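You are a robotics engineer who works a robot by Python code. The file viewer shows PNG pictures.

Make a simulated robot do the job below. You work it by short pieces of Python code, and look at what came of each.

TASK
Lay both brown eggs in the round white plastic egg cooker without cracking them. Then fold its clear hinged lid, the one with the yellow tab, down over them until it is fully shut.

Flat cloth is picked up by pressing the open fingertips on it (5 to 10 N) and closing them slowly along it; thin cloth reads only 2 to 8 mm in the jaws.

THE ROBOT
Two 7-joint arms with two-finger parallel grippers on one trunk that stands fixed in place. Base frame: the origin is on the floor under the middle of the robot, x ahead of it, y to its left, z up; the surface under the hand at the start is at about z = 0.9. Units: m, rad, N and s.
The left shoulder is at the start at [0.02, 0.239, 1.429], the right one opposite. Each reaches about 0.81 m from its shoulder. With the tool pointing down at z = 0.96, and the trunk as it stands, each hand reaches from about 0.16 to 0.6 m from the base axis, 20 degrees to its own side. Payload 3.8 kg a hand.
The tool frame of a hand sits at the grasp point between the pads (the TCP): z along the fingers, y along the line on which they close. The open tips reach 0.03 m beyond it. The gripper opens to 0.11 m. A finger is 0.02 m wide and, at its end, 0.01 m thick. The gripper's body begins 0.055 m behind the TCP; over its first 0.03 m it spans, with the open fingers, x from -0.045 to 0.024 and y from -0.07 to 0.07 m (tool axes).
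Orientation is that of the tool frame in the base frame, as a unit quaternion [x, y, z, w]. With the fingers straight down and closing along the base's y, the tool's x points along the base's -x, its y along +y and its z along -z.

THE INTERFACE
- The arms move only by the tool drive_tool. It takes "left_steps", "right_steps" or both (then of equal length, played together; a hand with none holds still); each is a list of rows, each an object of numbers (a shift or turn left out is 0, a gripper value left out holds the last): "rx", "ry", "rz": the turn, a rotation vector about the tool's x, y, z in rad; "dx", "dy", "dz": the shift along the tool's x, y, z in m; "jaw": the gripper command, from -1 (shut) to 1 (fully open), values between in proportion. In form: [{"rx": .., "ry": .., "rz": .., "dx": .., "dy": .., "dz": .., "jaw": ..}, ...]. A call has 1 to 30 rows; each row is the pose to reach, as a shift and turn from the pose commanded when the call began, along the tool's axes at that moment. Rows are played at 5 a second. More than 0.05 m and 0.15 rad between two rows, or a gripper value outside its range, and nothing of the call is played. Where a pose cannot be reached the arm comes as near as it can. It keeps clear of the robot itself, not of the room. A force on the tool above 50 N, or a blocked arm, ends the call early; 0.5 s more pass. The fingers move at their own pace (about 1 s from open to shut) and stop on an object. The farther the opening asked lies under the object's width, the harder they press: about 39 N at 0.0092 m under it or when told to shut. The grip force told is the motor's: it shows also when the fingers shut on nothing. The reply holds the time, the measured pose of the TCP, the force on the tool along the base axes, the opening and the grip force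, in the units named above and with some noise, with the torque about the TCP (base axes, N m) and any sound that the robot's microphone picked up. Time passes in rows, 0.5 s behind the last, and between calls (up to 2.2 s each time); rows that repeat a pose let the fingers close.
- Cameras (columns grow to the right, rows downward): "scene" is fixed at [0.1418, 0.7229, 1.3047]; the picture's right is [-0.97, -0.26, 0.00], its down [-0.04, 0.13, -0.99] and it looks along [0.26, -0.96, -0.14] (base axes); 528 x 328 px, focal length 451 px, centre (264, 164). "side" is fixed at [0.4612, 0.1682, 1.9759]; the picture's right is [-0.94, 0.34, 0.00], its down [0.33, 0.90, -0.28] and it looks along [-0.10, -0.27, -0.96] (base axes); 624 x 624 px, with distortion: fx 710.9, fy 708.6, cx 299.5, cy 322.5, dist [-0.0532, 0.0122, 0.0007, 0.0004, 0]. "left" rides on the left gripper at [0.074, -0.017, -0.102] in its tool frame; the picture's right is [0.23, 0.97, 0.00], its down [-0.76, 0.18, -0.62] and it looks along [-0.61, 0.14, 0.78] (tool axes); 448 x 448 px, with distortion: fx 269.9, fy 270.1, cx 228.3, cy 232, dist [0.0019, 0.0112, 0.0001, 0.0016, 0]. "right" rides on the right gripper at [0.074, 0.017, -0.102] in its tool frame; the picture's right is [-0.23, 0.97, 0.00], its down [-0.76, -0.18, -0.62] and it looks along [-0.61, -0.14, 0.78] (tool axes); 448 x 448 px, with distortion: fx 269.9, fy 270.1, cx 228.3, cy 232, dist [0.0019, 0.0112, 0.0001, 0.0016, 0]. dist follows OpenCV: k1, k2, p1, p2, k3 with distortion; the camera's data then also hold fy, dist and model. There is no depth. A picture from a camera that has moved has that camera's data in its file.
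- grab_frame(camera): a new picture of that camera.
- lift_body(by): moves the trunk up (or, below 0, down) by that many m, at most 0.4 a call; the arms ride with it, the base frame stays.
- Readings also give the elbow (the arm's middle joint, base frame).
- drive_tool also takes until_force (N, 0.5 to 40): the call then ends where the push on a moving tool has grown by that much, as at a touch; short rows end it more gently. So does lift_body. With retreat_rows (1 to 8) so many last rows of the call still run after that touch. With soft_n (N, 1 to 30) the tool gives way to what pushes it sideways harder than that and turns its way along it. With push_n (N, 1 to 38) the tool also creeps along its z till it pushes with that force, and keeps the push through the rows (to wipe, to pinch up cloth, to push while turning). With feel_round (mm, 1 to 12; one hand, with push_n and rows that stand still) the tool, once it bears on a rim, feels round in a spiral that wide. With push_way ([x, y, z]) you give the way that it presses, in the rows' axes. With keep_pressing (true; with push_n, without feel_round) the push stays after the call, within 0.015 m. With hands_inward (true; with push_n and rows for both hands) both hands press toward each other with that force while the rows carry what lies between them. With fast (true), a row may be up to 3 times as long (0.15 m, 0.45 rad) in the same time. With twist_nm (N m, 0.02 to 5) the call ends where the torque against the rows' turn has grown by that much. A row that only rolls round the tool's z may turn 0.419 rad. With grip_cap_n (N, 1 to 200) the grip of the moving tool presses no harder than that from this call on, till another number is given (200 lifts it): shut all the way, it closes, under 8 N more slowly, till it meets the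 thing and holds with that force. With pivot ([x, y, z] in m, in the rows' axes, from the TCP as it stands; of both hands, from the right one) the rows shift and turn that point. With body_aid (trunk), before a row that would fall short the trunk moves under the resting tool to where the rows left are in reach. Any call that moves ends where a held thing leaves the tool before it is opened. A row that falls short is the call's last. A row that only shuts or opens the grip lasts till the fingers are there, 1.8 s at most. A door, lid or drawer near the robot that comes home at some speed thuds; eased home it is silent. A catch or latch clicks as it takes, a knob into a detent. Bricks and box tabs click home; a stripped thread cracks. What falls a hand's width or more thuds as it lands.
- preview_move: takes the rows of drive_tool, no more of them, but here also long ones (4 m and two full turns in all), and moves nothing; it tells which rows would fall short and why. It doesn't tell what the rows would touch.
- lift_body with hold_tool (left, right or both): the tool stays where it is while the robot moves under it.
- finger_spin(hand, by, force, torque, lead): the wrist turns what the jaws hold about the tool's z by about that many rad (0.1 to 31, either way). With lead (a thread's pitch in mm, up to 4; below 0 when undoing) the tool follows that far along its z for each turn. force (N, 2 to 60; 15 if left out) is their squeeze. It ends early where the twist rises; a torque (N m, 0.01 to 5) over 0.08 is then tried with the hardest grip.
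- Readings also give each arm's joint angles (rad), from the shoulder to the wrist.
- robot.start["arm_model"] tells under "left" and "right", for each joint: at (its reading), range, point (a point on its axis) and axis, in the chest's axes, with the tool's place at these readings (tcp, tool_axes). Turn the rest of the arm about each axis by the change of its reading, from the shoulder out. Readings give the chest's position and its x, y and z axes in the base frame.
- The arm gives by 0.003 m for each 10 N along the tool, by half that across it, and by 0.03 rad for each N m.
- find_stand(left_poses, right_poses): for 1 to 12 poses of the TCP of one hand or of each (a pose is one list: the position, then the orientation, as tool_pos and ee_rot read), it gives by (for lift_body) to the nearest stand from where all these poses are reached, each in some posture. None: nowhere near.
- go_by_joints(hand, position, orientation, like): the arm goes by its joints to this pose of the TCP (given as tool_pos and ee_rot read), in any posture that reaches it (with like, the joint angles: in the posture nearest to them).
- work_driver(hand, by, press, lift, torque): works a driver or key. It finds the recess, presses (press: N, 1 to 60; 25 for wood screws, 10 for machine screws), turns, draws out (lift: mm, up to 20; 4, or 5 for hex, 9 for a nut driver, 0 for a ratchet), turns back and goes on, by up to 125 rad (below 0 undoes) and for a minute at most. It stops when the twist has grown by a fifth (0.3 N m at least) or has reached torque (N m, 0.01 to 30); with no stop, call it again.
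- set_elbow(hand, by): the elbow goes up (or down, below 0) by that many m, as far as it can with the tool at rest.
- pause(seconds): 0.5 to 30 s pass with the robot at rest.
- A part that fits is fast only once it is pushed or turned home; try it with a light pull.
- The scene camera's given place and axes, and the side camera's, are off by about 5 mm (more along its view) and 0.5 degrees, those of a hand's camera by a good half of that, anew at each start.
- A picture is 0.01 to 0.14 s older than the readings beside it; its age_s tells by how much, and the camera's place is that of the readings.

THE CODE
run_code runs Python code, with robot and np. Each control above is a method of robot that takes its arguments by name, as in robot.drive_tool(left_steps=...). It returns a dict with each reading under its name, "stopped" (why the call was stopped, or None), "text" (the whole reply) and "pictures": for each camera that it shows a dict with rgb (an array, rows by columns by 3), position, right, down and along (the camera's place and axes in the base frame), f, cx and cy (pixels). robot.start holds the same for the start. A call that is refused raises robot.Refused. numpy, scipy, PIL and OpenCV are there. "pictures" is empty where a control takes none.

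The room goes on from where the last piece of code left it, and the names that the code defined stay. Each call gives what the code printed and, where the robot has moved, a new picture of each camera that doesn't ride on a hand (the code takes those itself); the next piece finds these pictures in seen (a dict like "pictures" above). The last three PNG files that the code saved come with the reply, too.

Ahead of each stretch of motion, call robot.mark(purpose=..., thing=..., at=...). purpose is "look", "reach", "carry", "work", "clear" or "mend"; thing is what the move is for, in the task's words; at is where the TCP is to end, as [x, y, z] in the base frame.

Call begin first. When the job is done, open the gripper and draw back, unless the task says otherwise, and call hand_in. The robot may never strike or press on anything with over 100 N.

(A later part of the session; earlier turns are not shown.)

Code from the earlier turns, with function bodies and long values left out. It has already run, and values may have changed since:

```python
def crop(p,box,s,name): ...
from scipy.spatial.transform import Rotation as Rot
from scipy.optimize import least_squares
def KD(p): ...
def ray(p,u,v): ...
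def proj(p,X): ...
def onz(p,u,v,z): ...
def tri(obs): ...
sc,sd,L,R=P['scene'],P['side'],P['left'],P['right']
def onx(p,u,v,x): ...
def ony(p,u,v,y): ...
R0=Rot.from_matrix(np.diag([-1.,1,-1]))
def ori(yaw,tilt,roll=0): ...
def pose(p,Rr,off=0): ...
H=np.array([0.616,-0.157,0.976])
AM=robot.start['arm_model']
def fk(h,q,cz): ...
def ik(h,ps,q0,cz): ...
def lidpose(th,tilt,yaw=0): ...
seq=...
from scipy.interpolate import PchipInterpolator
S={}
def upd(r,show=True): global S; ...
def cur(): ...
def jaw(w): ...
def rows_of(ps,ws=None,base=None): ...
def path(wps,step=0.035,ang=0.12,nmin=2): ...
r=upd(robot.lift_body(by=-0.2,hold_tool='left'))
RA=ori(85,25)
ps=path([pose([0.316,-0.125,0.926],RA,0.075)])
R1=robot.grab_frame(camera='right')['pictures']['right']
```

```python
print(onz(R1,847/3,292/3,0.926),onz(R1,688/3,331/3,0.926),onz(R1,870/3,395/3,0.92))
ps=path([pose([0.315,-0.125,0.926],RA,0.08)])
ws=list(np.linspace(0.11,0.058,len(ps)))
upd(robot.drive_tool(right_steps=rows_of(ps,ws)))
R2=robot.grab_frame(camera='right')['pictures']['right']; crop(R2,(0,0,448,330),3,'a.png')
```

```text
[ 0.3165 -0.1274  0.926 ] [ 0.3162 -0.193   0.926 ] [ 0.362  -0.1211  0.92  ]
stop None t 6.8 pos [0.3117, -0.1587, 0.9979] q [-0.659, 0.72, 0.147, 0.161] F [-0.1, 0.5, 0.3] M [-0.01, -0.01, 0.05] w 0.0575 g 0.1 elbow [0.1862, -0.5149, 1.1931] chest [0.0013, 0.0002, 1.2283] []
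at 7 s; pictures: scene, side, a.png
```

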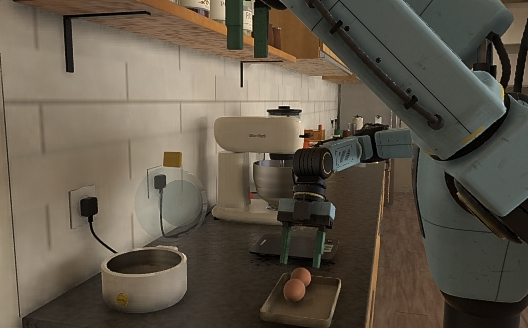

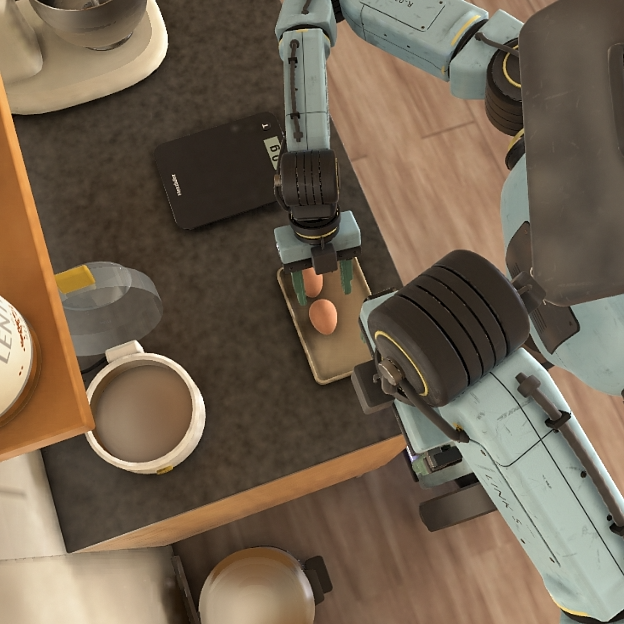

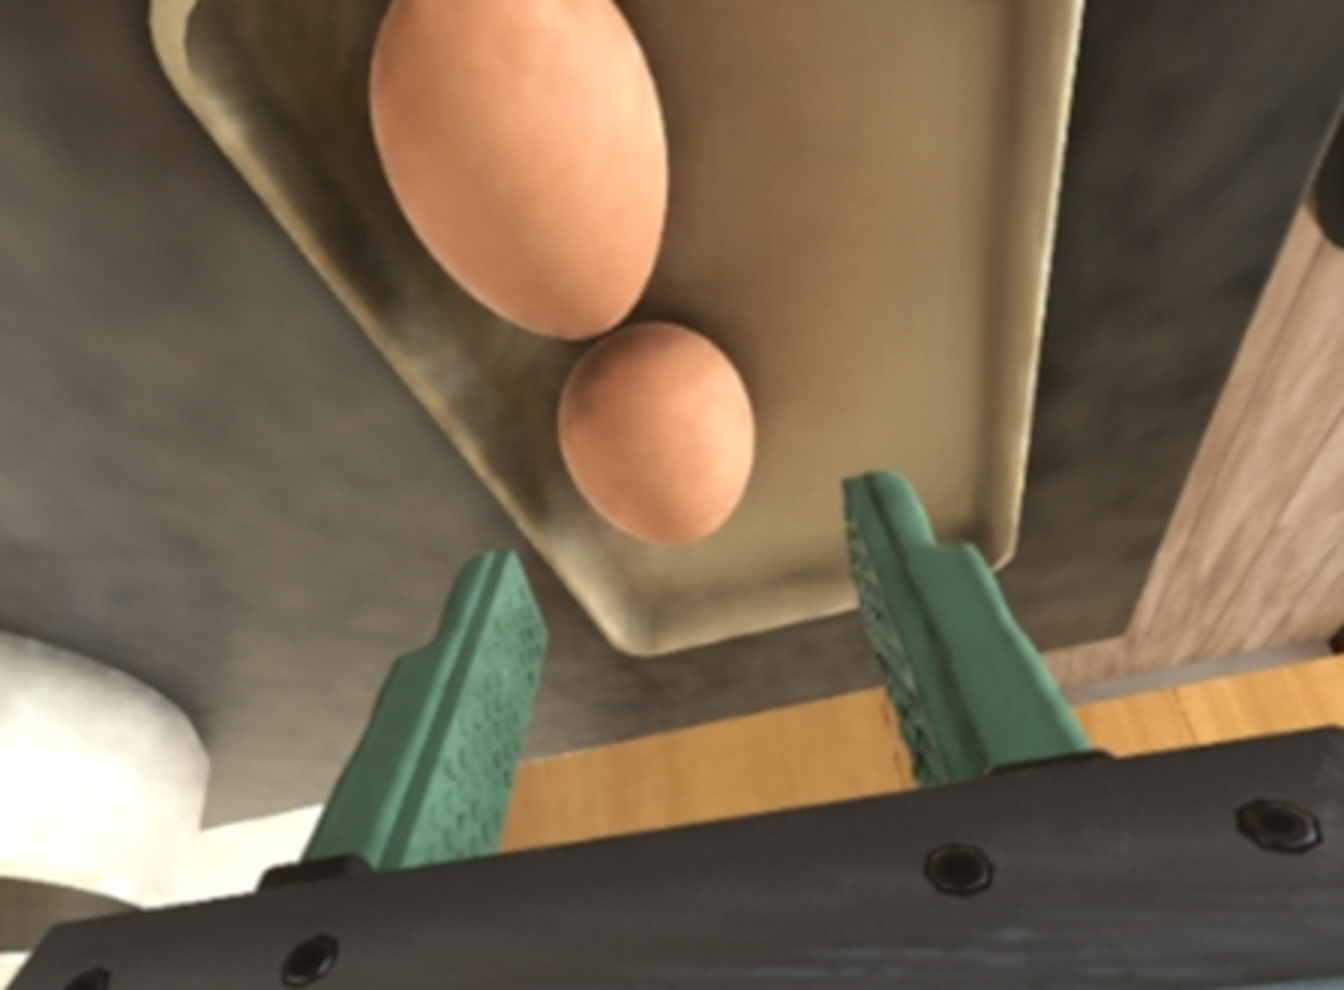

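```python
print(tri([(R1,847/3,292/3),(R2,657/3,432/3)]))
print('tray corners',tri([(R1,1080/3,345/3),(R2,630/3,654/3)]),tri([(R1,637/3,440/3),(R2,153/3,40/3)]))
print('rim',onz(R2,400/3,380/3,0.92),onz(R2,415/3,370/3,0.92))
p0,r0=cur(); w=S['right_gripper_width']/2
print(proj(R2,p0+r0.apply([[0.01,-w,0.03],[-0.01,-w,0.03],[0.01,w,0.03],[-0.01,w,0.03]]))*3)
# egg model fit to outlines
def eggpts(c,yaw,a=0.029,b=0.022,k=0.12):
    t=np.linspace(0,np.pi,40)[:,None]; f=np.linspace(0,2*np.pi,40)[None]
    rr=b*np.sin(t)*(1-k*np.cos(t))
    X=np.stack([a*np.cos(t)+0*f,rr*np.cos(f),rr*np.sin(f)],-1).reshape(-1,3)
    return Rot.from_euler('z',yaw).apply(X)+c
def ext(p,X):
    uv=proj(p,X); return np.r_[uv[:,0].min(),uv[:,0].max(),uv[:,1].min(),uv[:,1].max()]
def fit(obs,x0):
    def f(x):
        X=eggpts(x[:3],x[3],x[4],x[5]); e=np.concatenate([ext(p,X)-(np.array(b,float)/3-0.5) for p,b in obs]); return np.r_[e[~np.isnan(e)],(x[3]-x0[3])*5]
    s=least_squares(f,x0,x_scale=[.01,.01,.01,1,.01,.01],diff_step=1e-4); return s.x,s.fun
print(fit([(R1,[777,920,231,354]),(R2,[559,755,322,544])],np.array([.316,-.126,.926,1.5,.029,.022])))
print(fit([(R1,[622,760,272,390]),(R2,[371,668,np.nan,340])],np.array([.316,-.19,.926,1.5,.029,.022])))
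```

```text
(array([ 0.3208, -0.1259,  0.9145]), [array([0.2, 1.2]), array([ 1.7, -0.9])])
tray corners (array([ 0.3637, -0.0311,  0.9159]), [array([-0. ,  0.5]), array([ 0.6, -0.3])]) (array([ 0.3587, -0.2269,  0.9235]), [array([-0.2,  1.5]), array([ 5.2, -0.5])])
rim [ 0.3656 -0.165   0.92  ] [ 0.3614 -0.1661  0.92  ]
[[528.3034 551.929 ]
 [563.0466 640.0162]
 [844.2622 484.297 ]
 [855.5623 582.6215]]
(array([ 0.3202, -0.1264,  0.9193,  1.621 ,  0.0288,  0.0217]), array([ 0.8153,  0.4514,  2.3208,  1.8971,  1.1607,  1.266 , -0.7663,
       -0.3954,  0.6051]))
(array([ 0.3213, -0.193 ,  0.9163,  1.3515,  0.0306,  0.0227]), array([-0.4799,  1.2723,  2.1472,  1.9423,  0.5301,  0.9742, -0.867 ,
       -0.7427]))
at 7 s; pictures: none, as the robot has not moved
```

```python
RA=ori(87,25)
ps=path([pose([0.3178,-0.129,0.924],RA,0.019)],step=0.015)
upd(robot.drive_tool(right_steps=rows_of(ps,[0.053]*len(ps)),until_force=5))
R3=robot.grab_frame(camera='right')['pictures']['right']; crop(R3,(0,0,448,330),2,'a.png')
if not S['stopped']:
    upd(robot.drive_tool(right_steps=[{'jaw':-1}],grip_cap_n=6))
    R4=robot.grab_frame(camera='right')['pictures']['right']; crop(R4,(0,0,448,330),2,'b.png')
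crop(robot.grab_frame(camera='scene')['pictures']['scene'],(230,200,370,328),6,'c.png')
```

```text
stop None t 9.6 pos [0.3156, -0.1363, 0.941] q [-0.673, 0.708, 0.148, 0.155] F [-0.4, -0.1, -0.6] M [0.0, -0.01, 0.02] w 0.0528 g 0.1 elbow [0.207, -0.4954, 1.1596] chest [0.0014, 0.0003, 1.2283] []
stop None t 10.8 pos [0.3156, -0.1363, 0.941] q [-0.672, 0.709, 0.147, 0.156] F [-0.6, 0.2, -0.1] M [0.03, 0.01, -0.02] w 0.0411 g 5.0 elbow [0.207, -0.4954, 1.1596] chest [0.0013, 0.0003, 1.2283] []
at 11 s; pictures: scene, side, a.png, b.png, c.png
```

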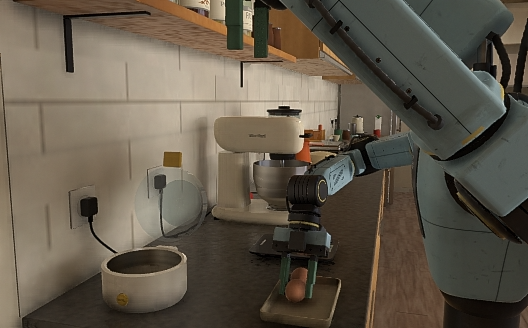

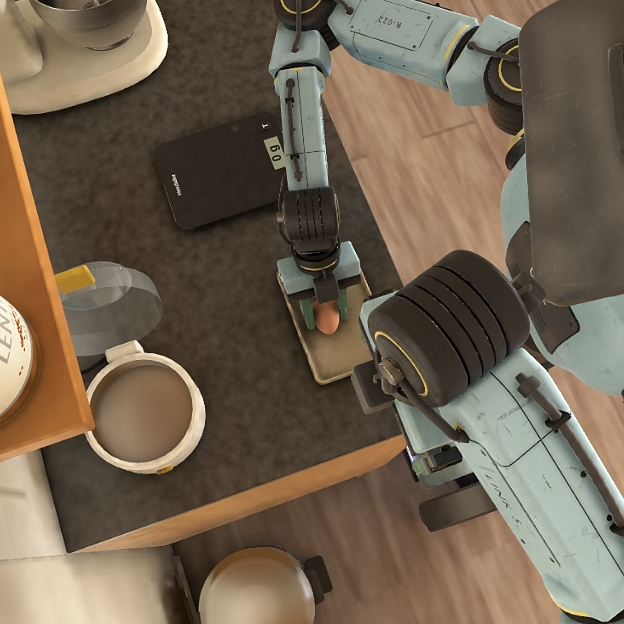

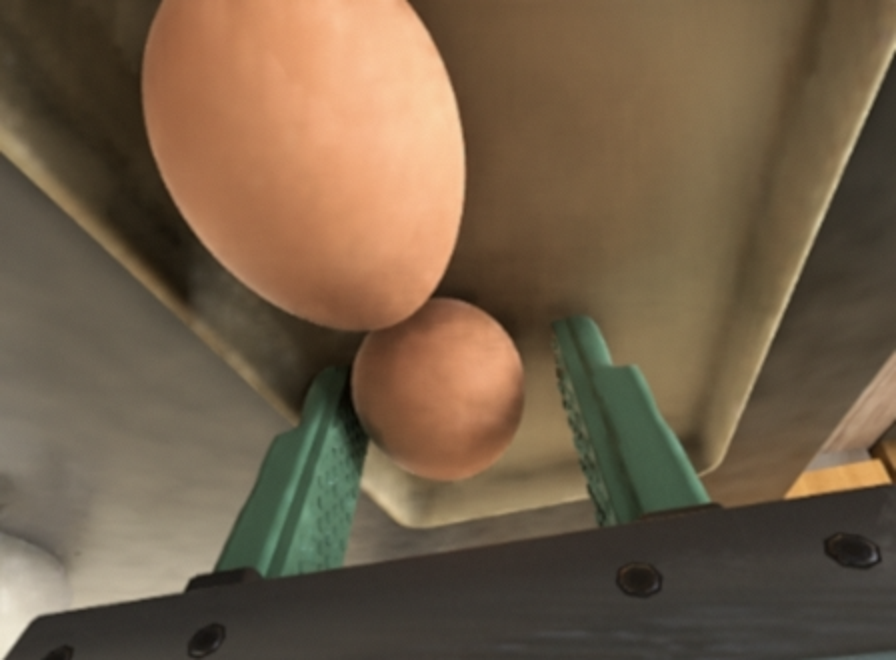

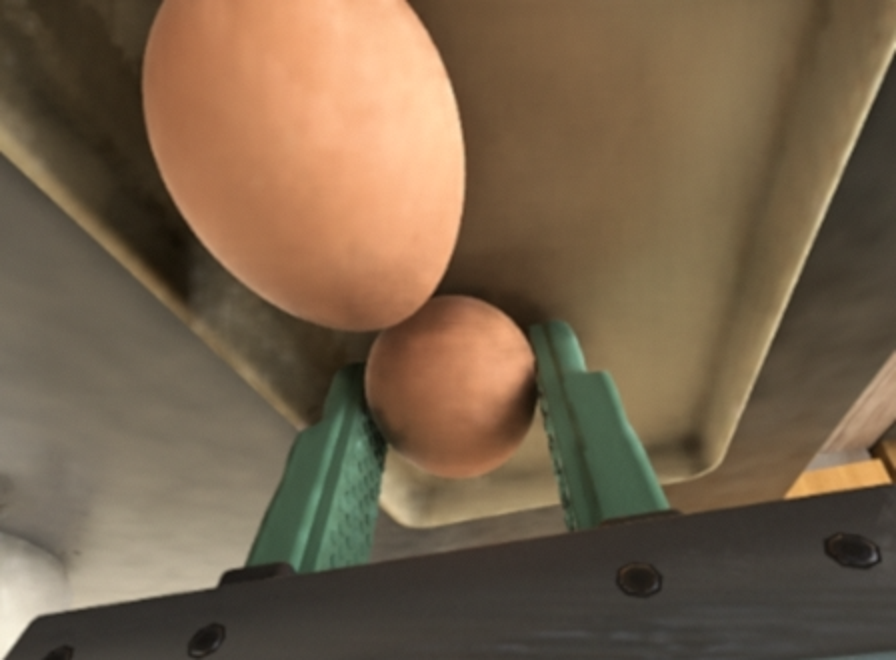

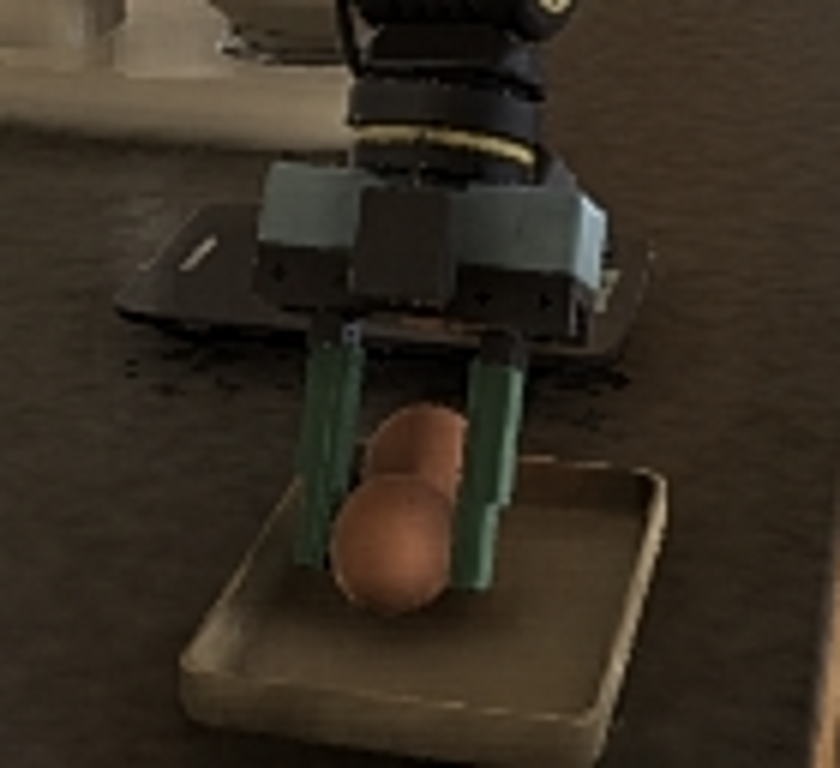

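```python
RC=ori(15,25)
robot.mark(purpose='carry',thing='first brown egg',at=[0.638,-0.059,0.977])
ps=path([pose([0.325,-0.124,0.975],ori(85,25),0.019),pose([0.46,-0.085,1.03],ori(50,25),0.019),pose([0.644,-0.057,1.015],RC,0.019)])
print(len(ps),robot.preview_move(right_steps=rows_of(ps))['text'])
upd(robot.drive_tool(right_steps=rows_of(ps)))
def G(c): return robot.grab_frame(camera=c)['pictures'][c]
R5=G('right'); crop(R5,(0,0,448,330),3,'a.png'); crop(G('scene'),(70,130,290,328),5,'b.png'); crop(G('side'),(30,230,280,500),4,'c.png')
```

```text
14 every row is in reach
stop None t 14.0 pos [0.6372, -0.0592, 1.0313] q [-0.129, 0.968, 0.029, 0.213] F [-0.3, 0.5, 0.0] M [0.02, 0.02, -0.02] w 0.0412 g 5.3 elbow [0.3406, -0.2833, 1.2056] chest [0.0013, 0.0002, 1.2284] []
at 14 s; pictures: scene, side, a.png, b.png, c.png
```

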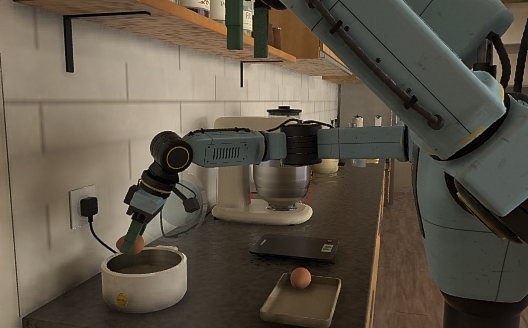

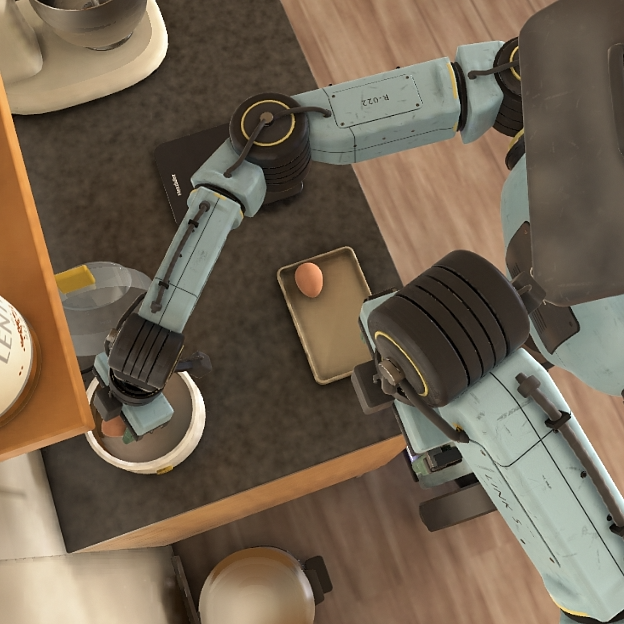

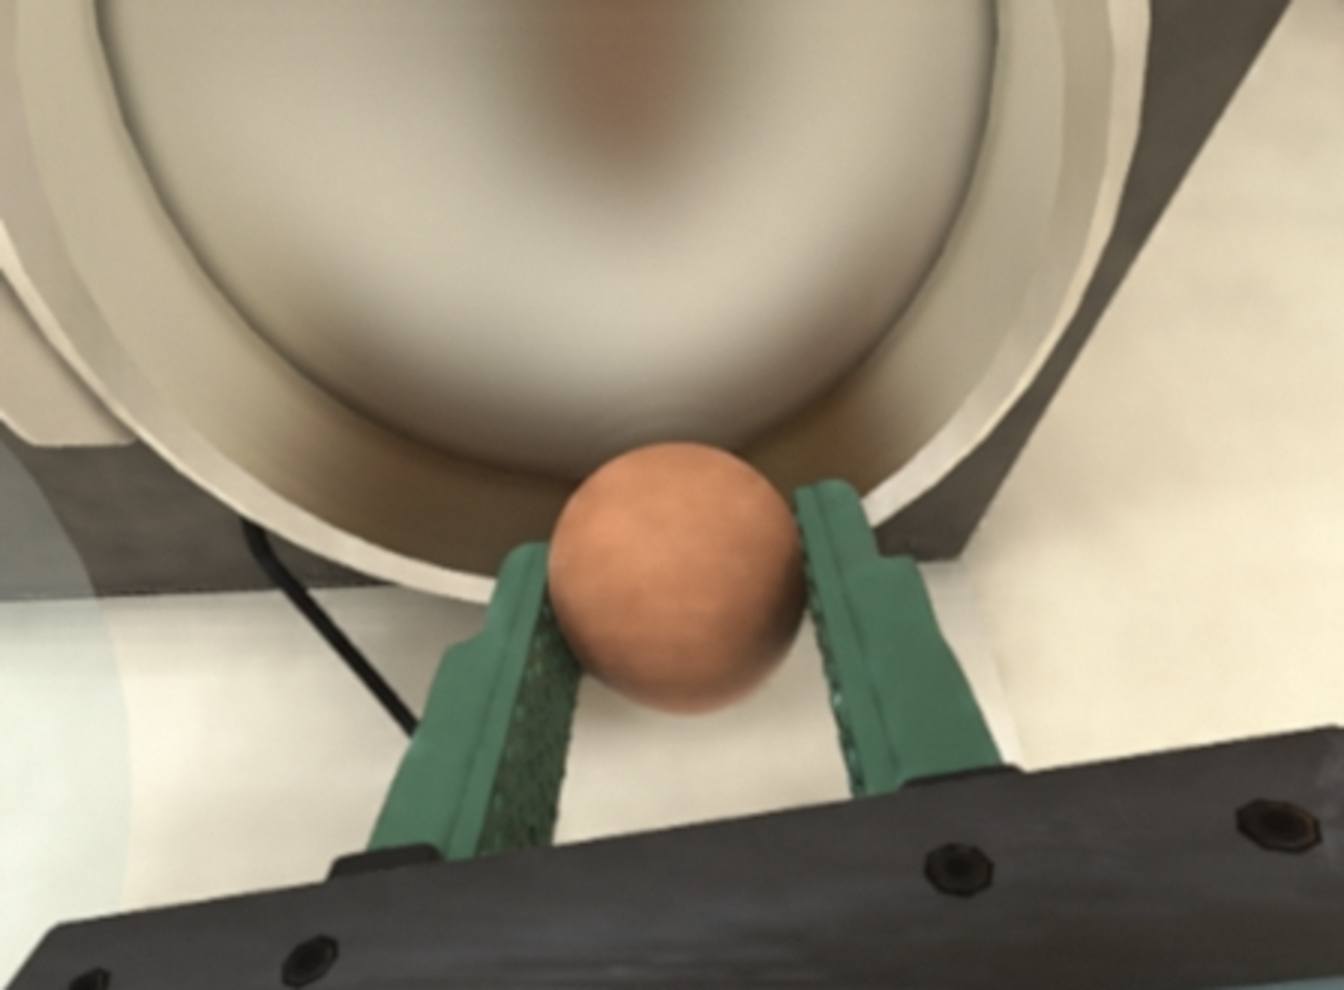

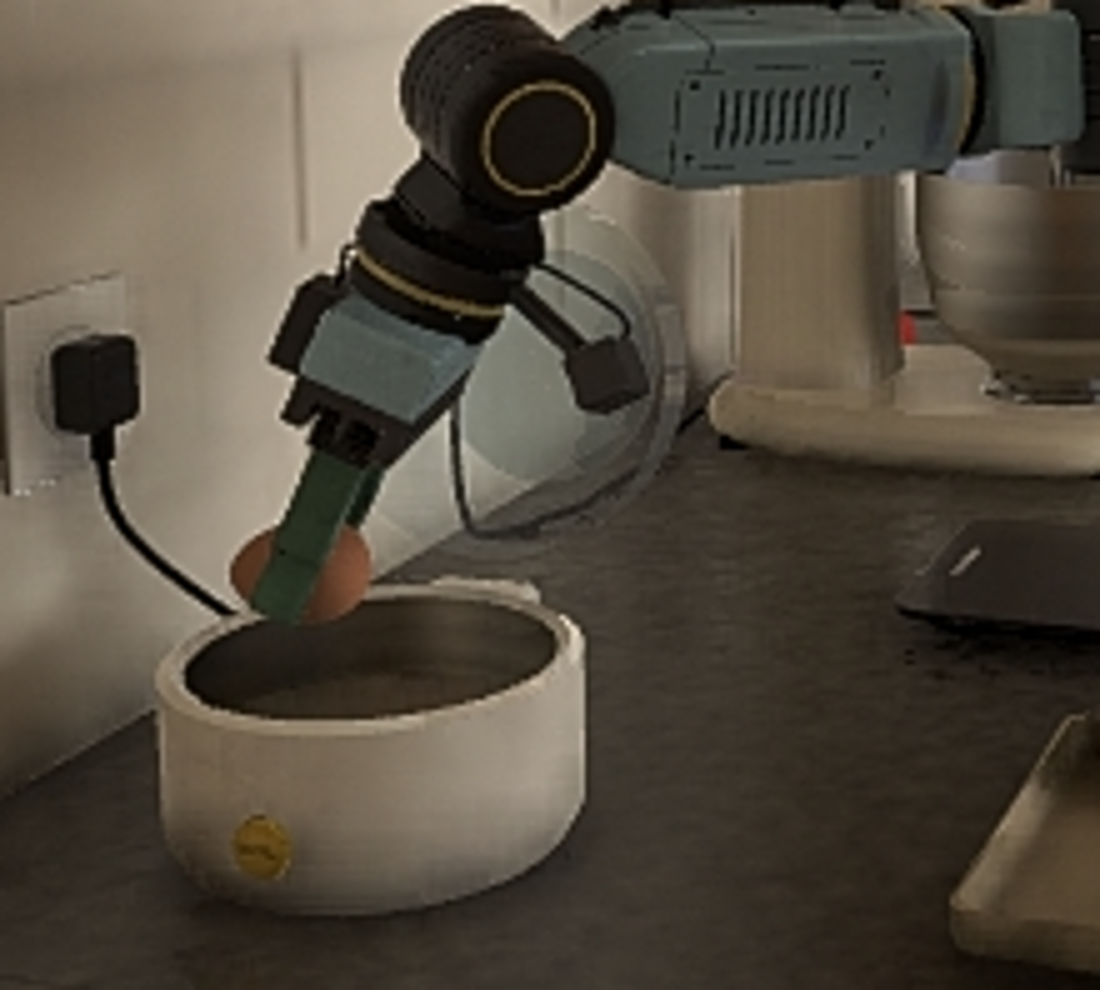

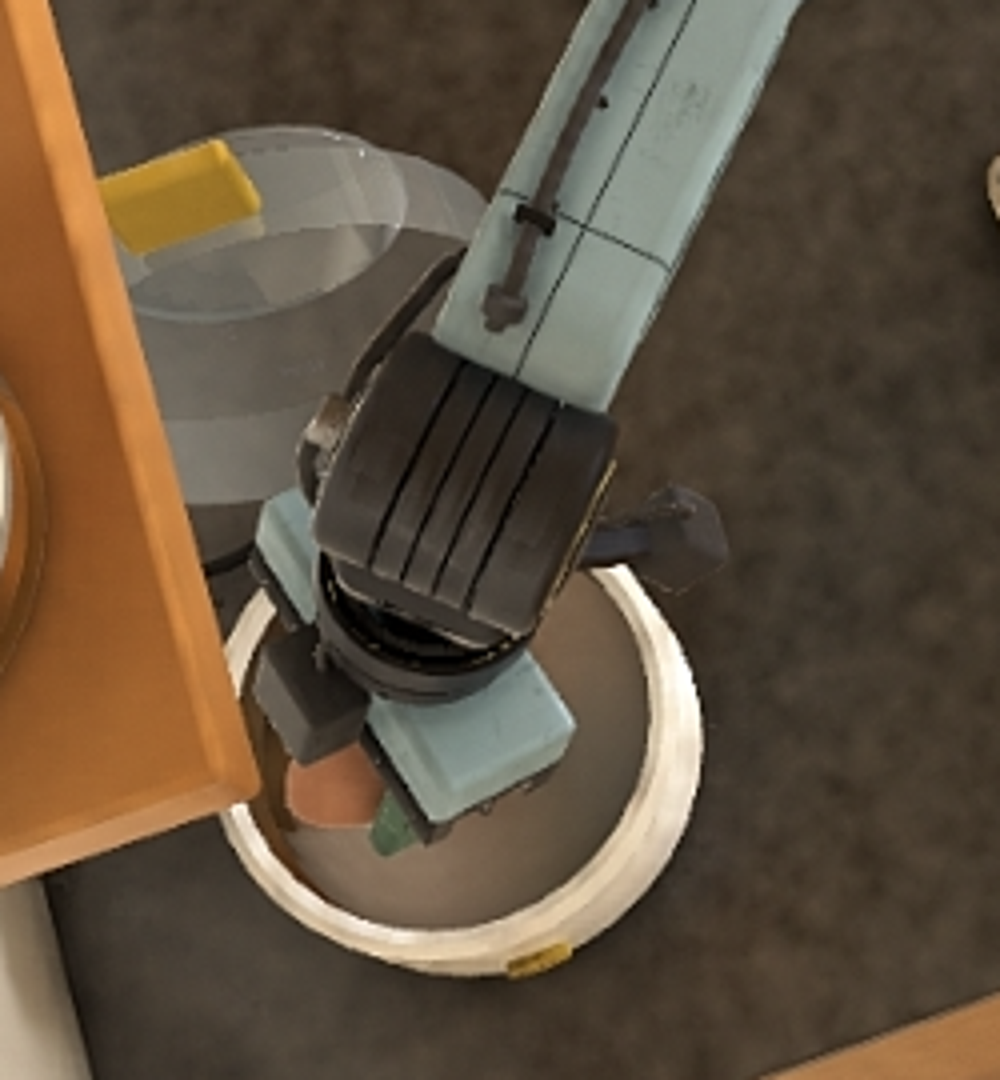

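```python
def circ(p,uvs,z,s=3,o=(0,0)):
    X=np.array([onz(p,o[0]+u/s-0.5,o[1]+v/s-0.5,z)[:2] for u,v in uvs])
    A=np.c_[2*X,np.ones(len(X))]; c=np.linalg.lstsq(A,(X**2).sum(1),rcond=None)[0]
    rr=np.sqrt(c[2]+c[0]**2+c[1]**2); return c[:2],round(rr,4),round(np.std(np.linalg.norm(X-c[:2],axis=1)),5)
fl=[(97,10),(125,120),(200,265),(320,385),(450,455),(560,482),(760,440),(860,365),(945,235),(990,90),(998,10)]
ro=[(0,270),(110,408),(245,518),(400,585),(480,603),(880,527),(985,440),(1075,315),(1140,130),(1150,10)]
for z in (0.925,0.93,0.935,0.94,0.945): print('floor',z,circ(R5,fl,z))
for z in (0.965,0.97,0.975): print('rim',z,circ(R5,ro,z))
print(onz(R5,35/3,443/3,0.975),onz(R5,960/3,558/3,0.9))
```

```text
floor 0.925 (array([ 0.6295, -0.0704]), np.float64(0.0817), np.float64(0.0007))
floor 0.93 (array([ 0.6265, -0.0704]), np.float64(0.0793), np.float64(0.00068))
floor 0.935 (array([ 0.6234, -0.0704]), np.float64(0.0769), np.float64(0.00065))
floor 0.94 (array([ 0.6204, -0.0704]), np.float64(0.0745), np.float64(0.00063))
floor 0.945 (array([ 0.6173, -0.0705]), np.float64(0.072), np.float64(0.00061))
rim 0.965 (array([ 0.6284, -0.0702]), np.float64(0.0925), np.float64(0.00031))
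rim 0.97 (array([ 0.6245, -0.0702]), np.float64(0.0889), np.float64(0.0003))
rim 0.975 (array([ 0.6205, -0.0703]), np.float64(0.0853), np.float64(0.00029))
[ 0.6427 -0.171   0.975 ] [0.7939 0.0783 0.9   ]
at 14 s; pictures: none, as the robot has not moved
```

```python
zs=list(np.linspace(1.01,0.970,9))+[0.967]+list(np.arange(0.9655,0.953,-0.0012))
ps=[pose([0.645+0.004*min(1,i/5),-0.057-0.003*min(1,i/5),z],RC,0.019) for i,z in enumerate(zs)]
r=upd(robot.drive_tool(right_steps=rows_of(ps),until_force=2))
R6=G('right'); crop(R6,(0,0,448,330),2,'a.png'); crop(G('scene'),(70,130,290,328),4,'b.png')
```

```text
stop stopped in row 18 (right hand): the force on the tool changed by as much as was asked; the commanded pose now lies on the row's line, as far along as the tool got t 18.1 pos [0.6418, -0.0624, 0.9777] q [-0.129, 0.968, 0.029, 0.215] F [-0.2, 0.2, 1.2] M [-0.04, 0.0, -0.02] w 0.0412 g 5.3 elbow [0.337, -0.2778, 1.1784] chest [0.0012, 0.0003, 1.2284] []
at 18 s; pictures: scene, side, a.png, b.png
```

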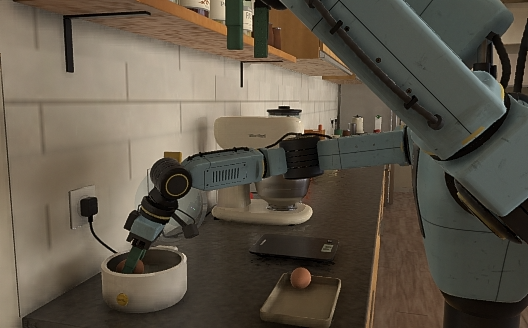

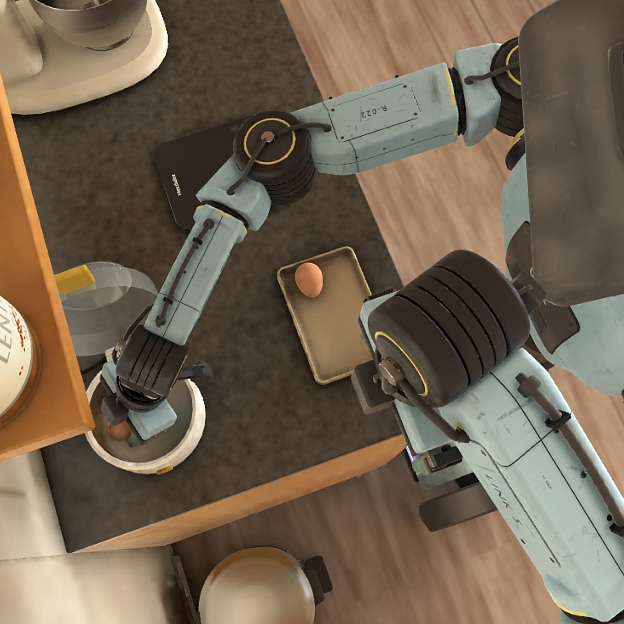

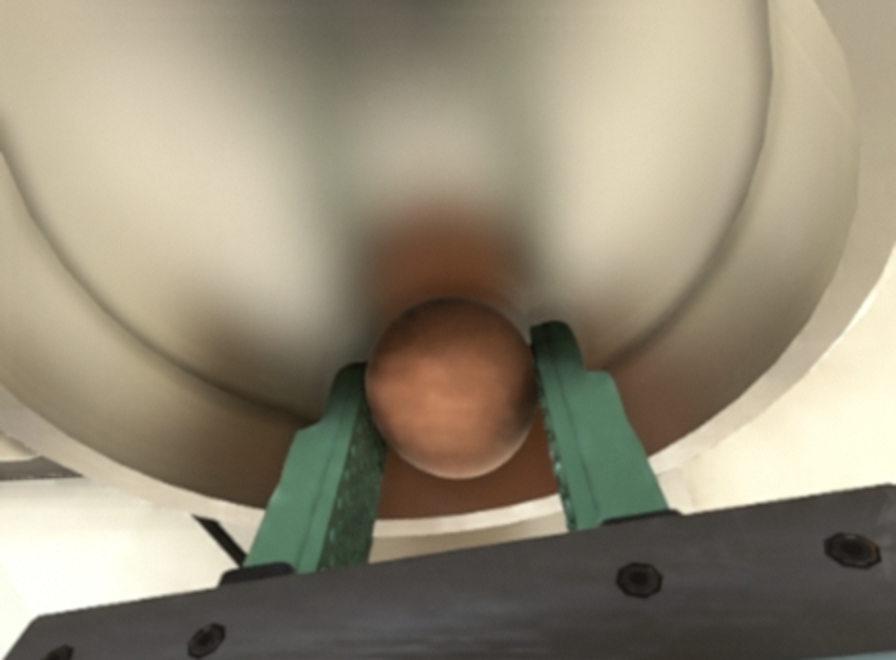

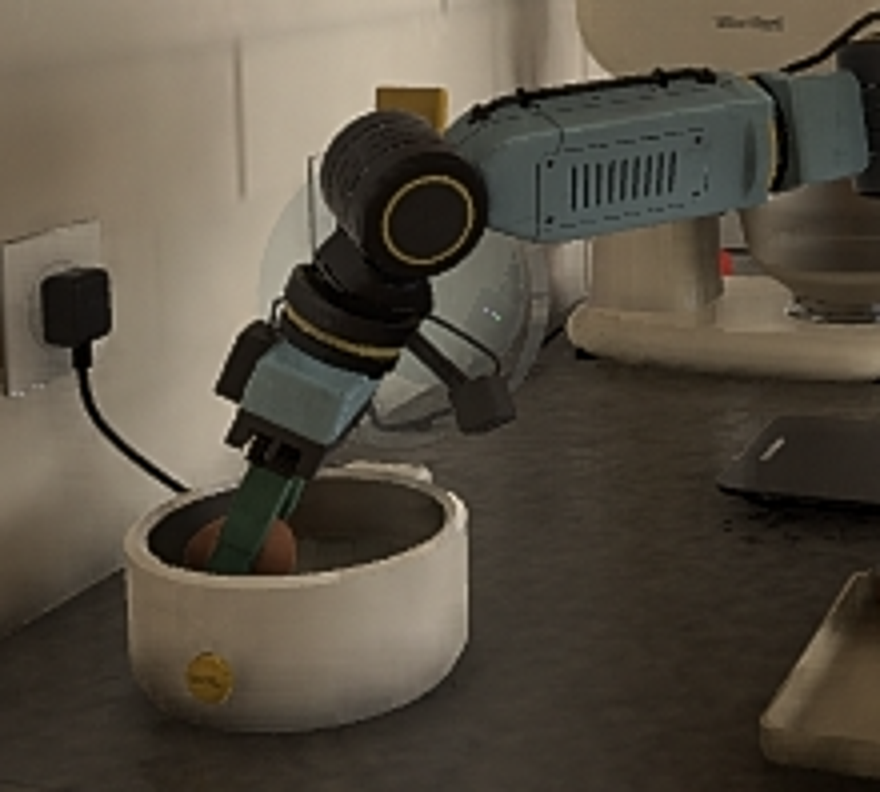

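```python
robot.mark(purpose='clear',thing='first brown egg',at=[0.6418,-0.0624,0.9777])
upd(robot.drive_tool(right_steps=[{'jaw':jaw(0.053)}]))
RB=ori(84,25)
robot.mark(purpose='reach',thing='second brown egg',at=[0.3185,-0.203,0.941])
ps=path([pose([0.632,-0.063,1.01],RC,0.019),pose([0.47,-0.12,1.03],ori(45,25),0.019),pose([0.3195,-0.195,0.924],RB,0.07)])
upd(robot.drive_tool(right_steps=rows_of(ps)))
R7=G('right'); crop(R7,(0,0,448,330),3,'a.png'); crop(G('side'),(30,230,280,500),3,'c.png')
```

```text
stop None t 18.7 pos [0.6417, -0.0624, 0.9776] q [-0.129, 0.968, 0.029, 0.215] F [0.2, 0.3, -0.3] M [-0.02, 0.02, 0.02] w 0.0532 g 0.1 elbow [0.337, -0.2778, 1.1784] chest [0.0013, 0.0003, 1.2284] []
stop None t 22.0 pos [0.3164, -0.2234, 0.9877] q [-0.651, 0.726, 0.147, 0.165] F [0.6, -1.2, -0.9] M [-0.03, -0.02, 0.02] w 0.0532 g 0.1 elbow [0.1335, -0.5425, 1.1965] chest [0.0014, 0.0003, 1.2287] []
at 22 s; pictures: scene, side, a.png, c.png
```

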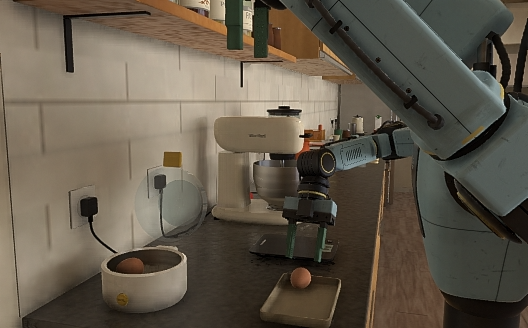

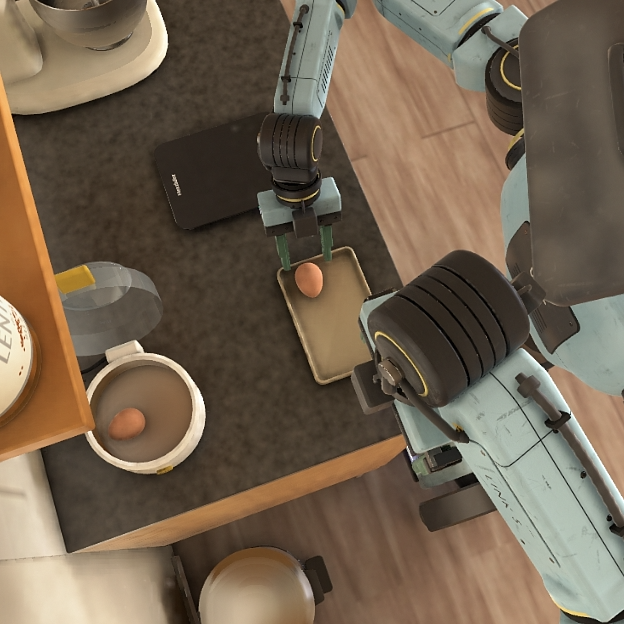

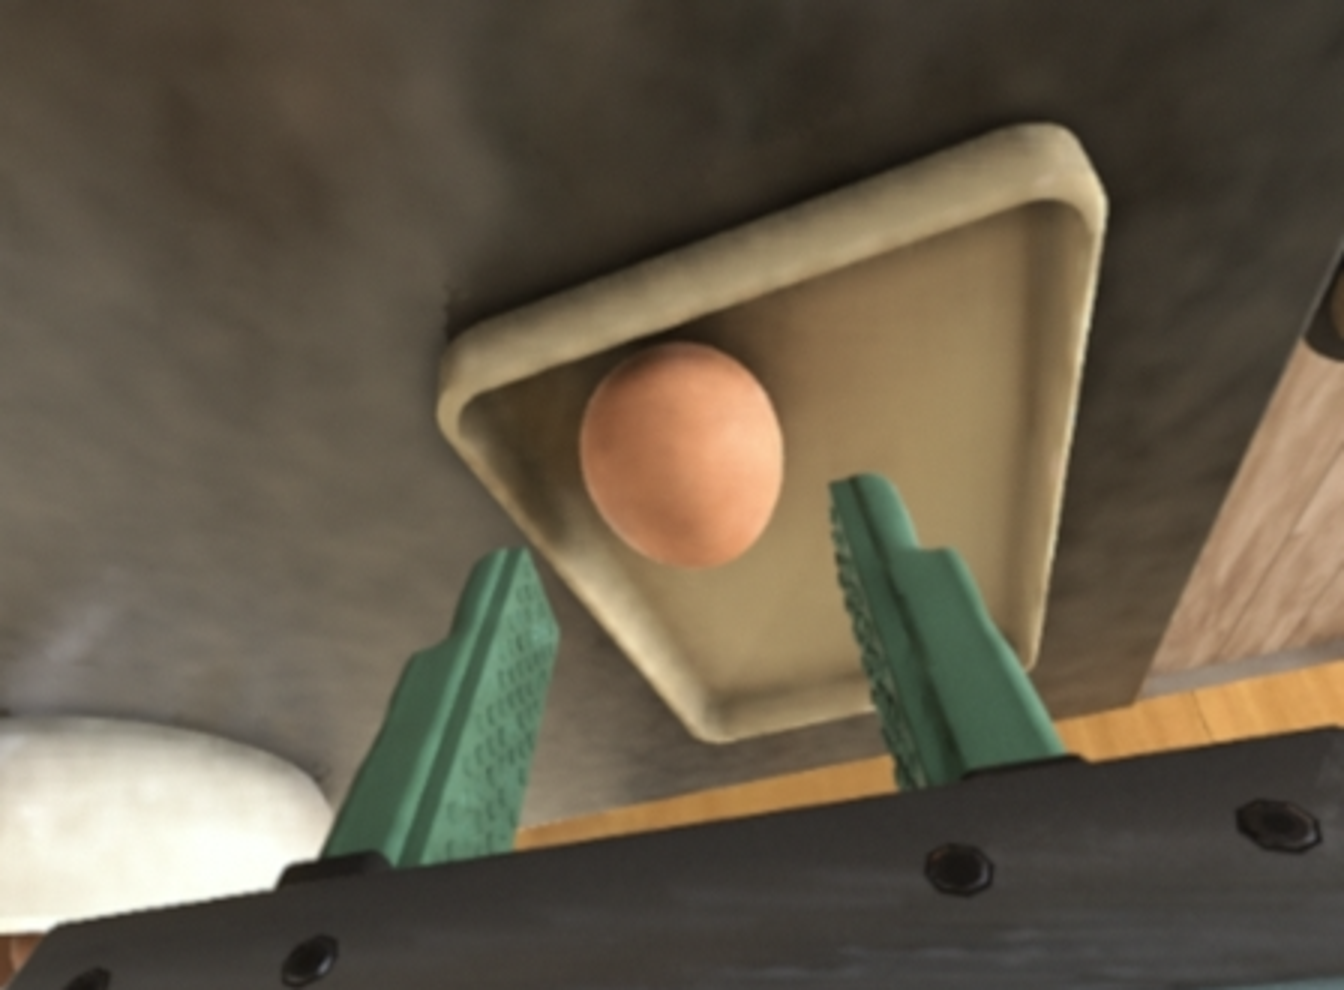

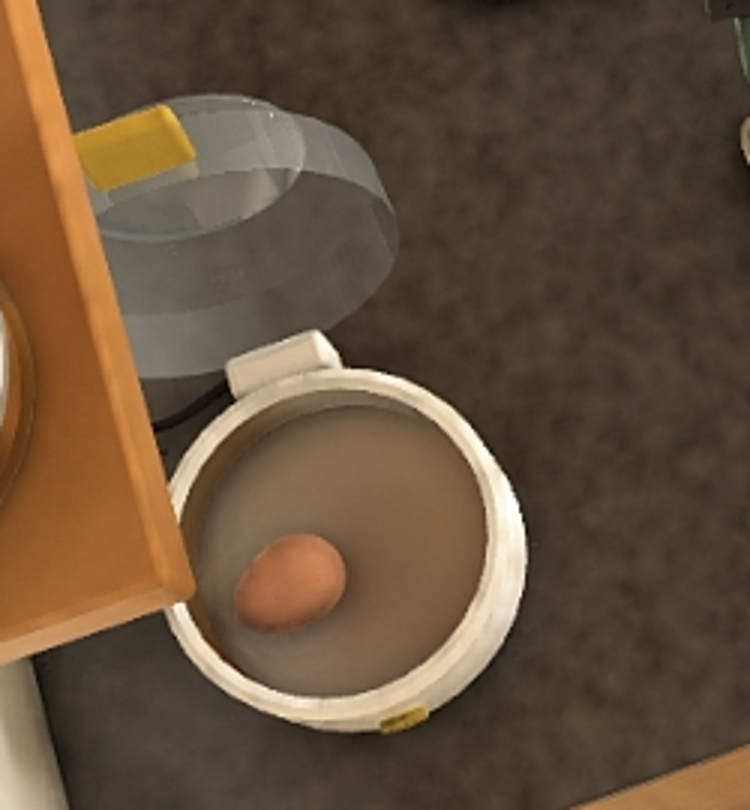

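```python
a=onz(R2,657/3,432/3,0.922); b=onz(R7,682/3,454/3,0.922); print(a,b)
e2=np.array([0.3185,-0.1285,0.924])+(b-a); print(e2)
print('egg1 now',onz(sd,30+291/3,230+583/3,0.96)-onz(sd,30+444/4,230+725/4,0.975)+[0.619,-0.069,0.975])
ps=path([pose(e2,RB,0.019)],step=0.015)
upd(robot.drive_tool(right_steps=rows_of(ps),until_force=5))
crop(G('right'),(0,0,448,330),2,'a.png')
if not S['stopped']:
    upd(robot.drive_tool(right_steps=[{'jaw':-1}],grip_cap_n=6))
    crop(G('right'),(0,0,448,330),2,'b.png')
```

```text
[ 0.3204 -0.1329  0.922 ] [ 0.3195 -0.1981  0.922 ]
[ 0.3177 -0.1938  0.924 ]
egg1 now [ 0.6457 -0.0611  0.96  ]
stop None t 24.4 pos [0.3154, -0.201, 0.9414] q [-0.656, 0.725, 0.142, 0.158] F [0.8, -0.1, -0.2] M [-0.02, 0.01, 0.02] w 0.0532 g 0.1 elbow [0.1534, -0.5306, 1.1733] chest [0.0013, 0.0003, 1.2287] []
stop None t 25.6 pos [0.3154, -0.2009, 0.9414] q [-0.655, 0.725, 0.143, 0.157] F [-0.9, 0.0, -0.2] M [0.02, 0.01, -0.01] w 0.0409 g 4.0 elbow [0.1534, -0.5306, 1.1733] chest [0.0013, 0.0003, 1.2287] []
at 26 s; pictures: scene, side, a.png, b.png
```

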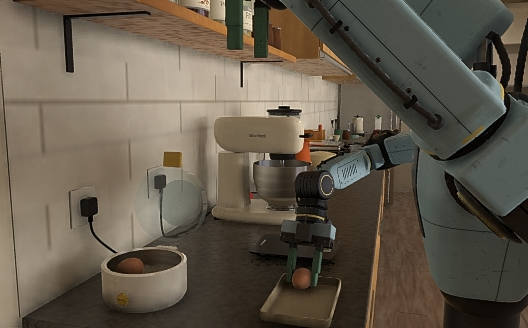

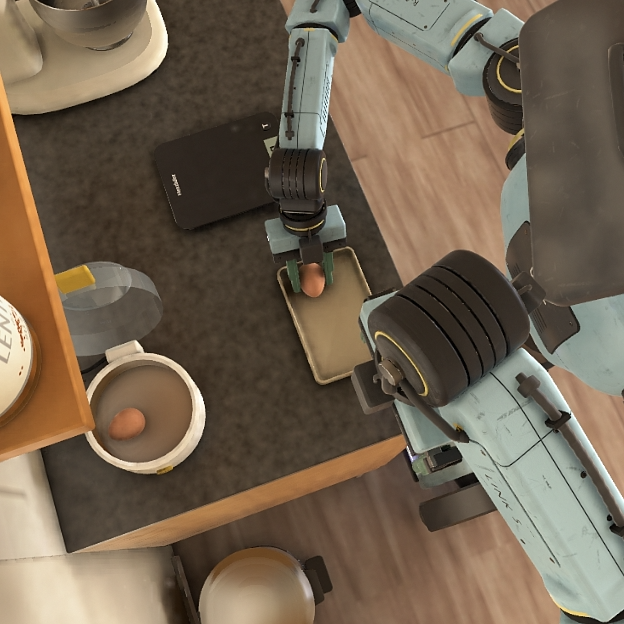

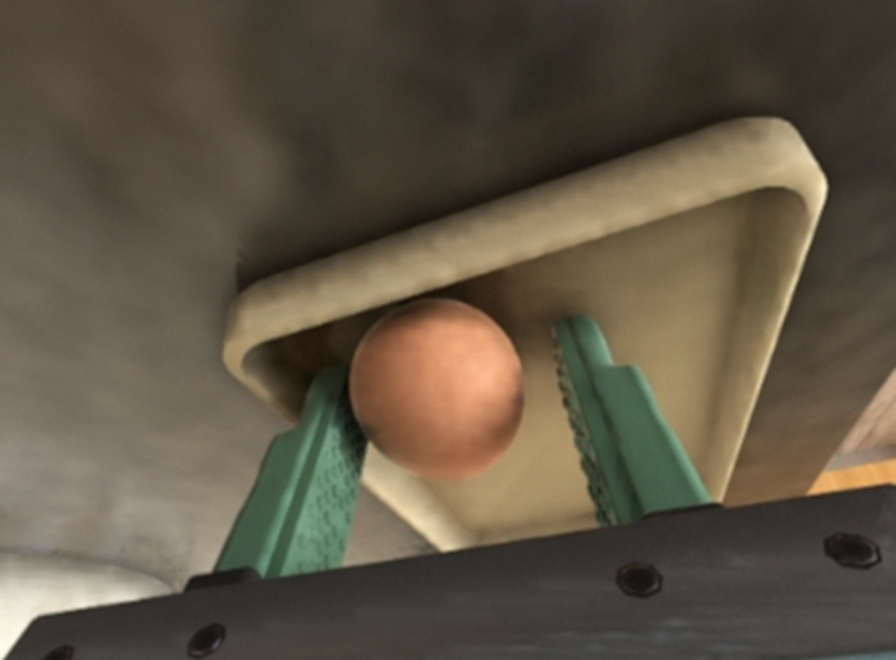

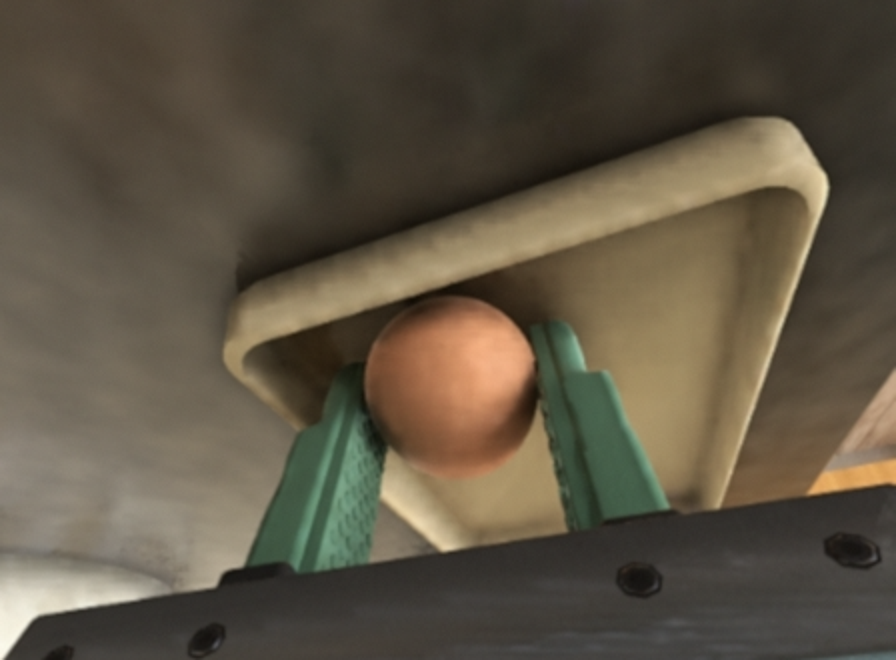

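```python
robot.mark(purpose='carry',thing='second brown egg',at=[0.579,-0.079,0.978])
ps=path([pose([0.325,-0.186,0.975],ori(82,25),0.019),pose([0.45,-0.125,1.025],ori(48,25),0.019),pose([0.585,-0.077,1.01],RC,0.019)])
upd(robot.drive_tool(right_steps=rows_of(ps)))
R8=G('right'); crop(R8,(0,0,448,330),3,'a.png'); crop(G('scene'),(70,130,290,328),4,'b.png')
```

```text
stop None t 28.7 pos [0.5781, -0.0806, 1.0268] q [-0.126, 0.968, 0.029, 0.213] F [-0.5, -0.7, -0.8] M [-0.02, -0.01, 0.01] w 0.0409 g 4.0 elbow [0.3264, -0.3416, 1.198] chest [-0.0004, 0.0007, 1.2289] []
at 29 s; pictures: scene, side, a.png, b.png
```

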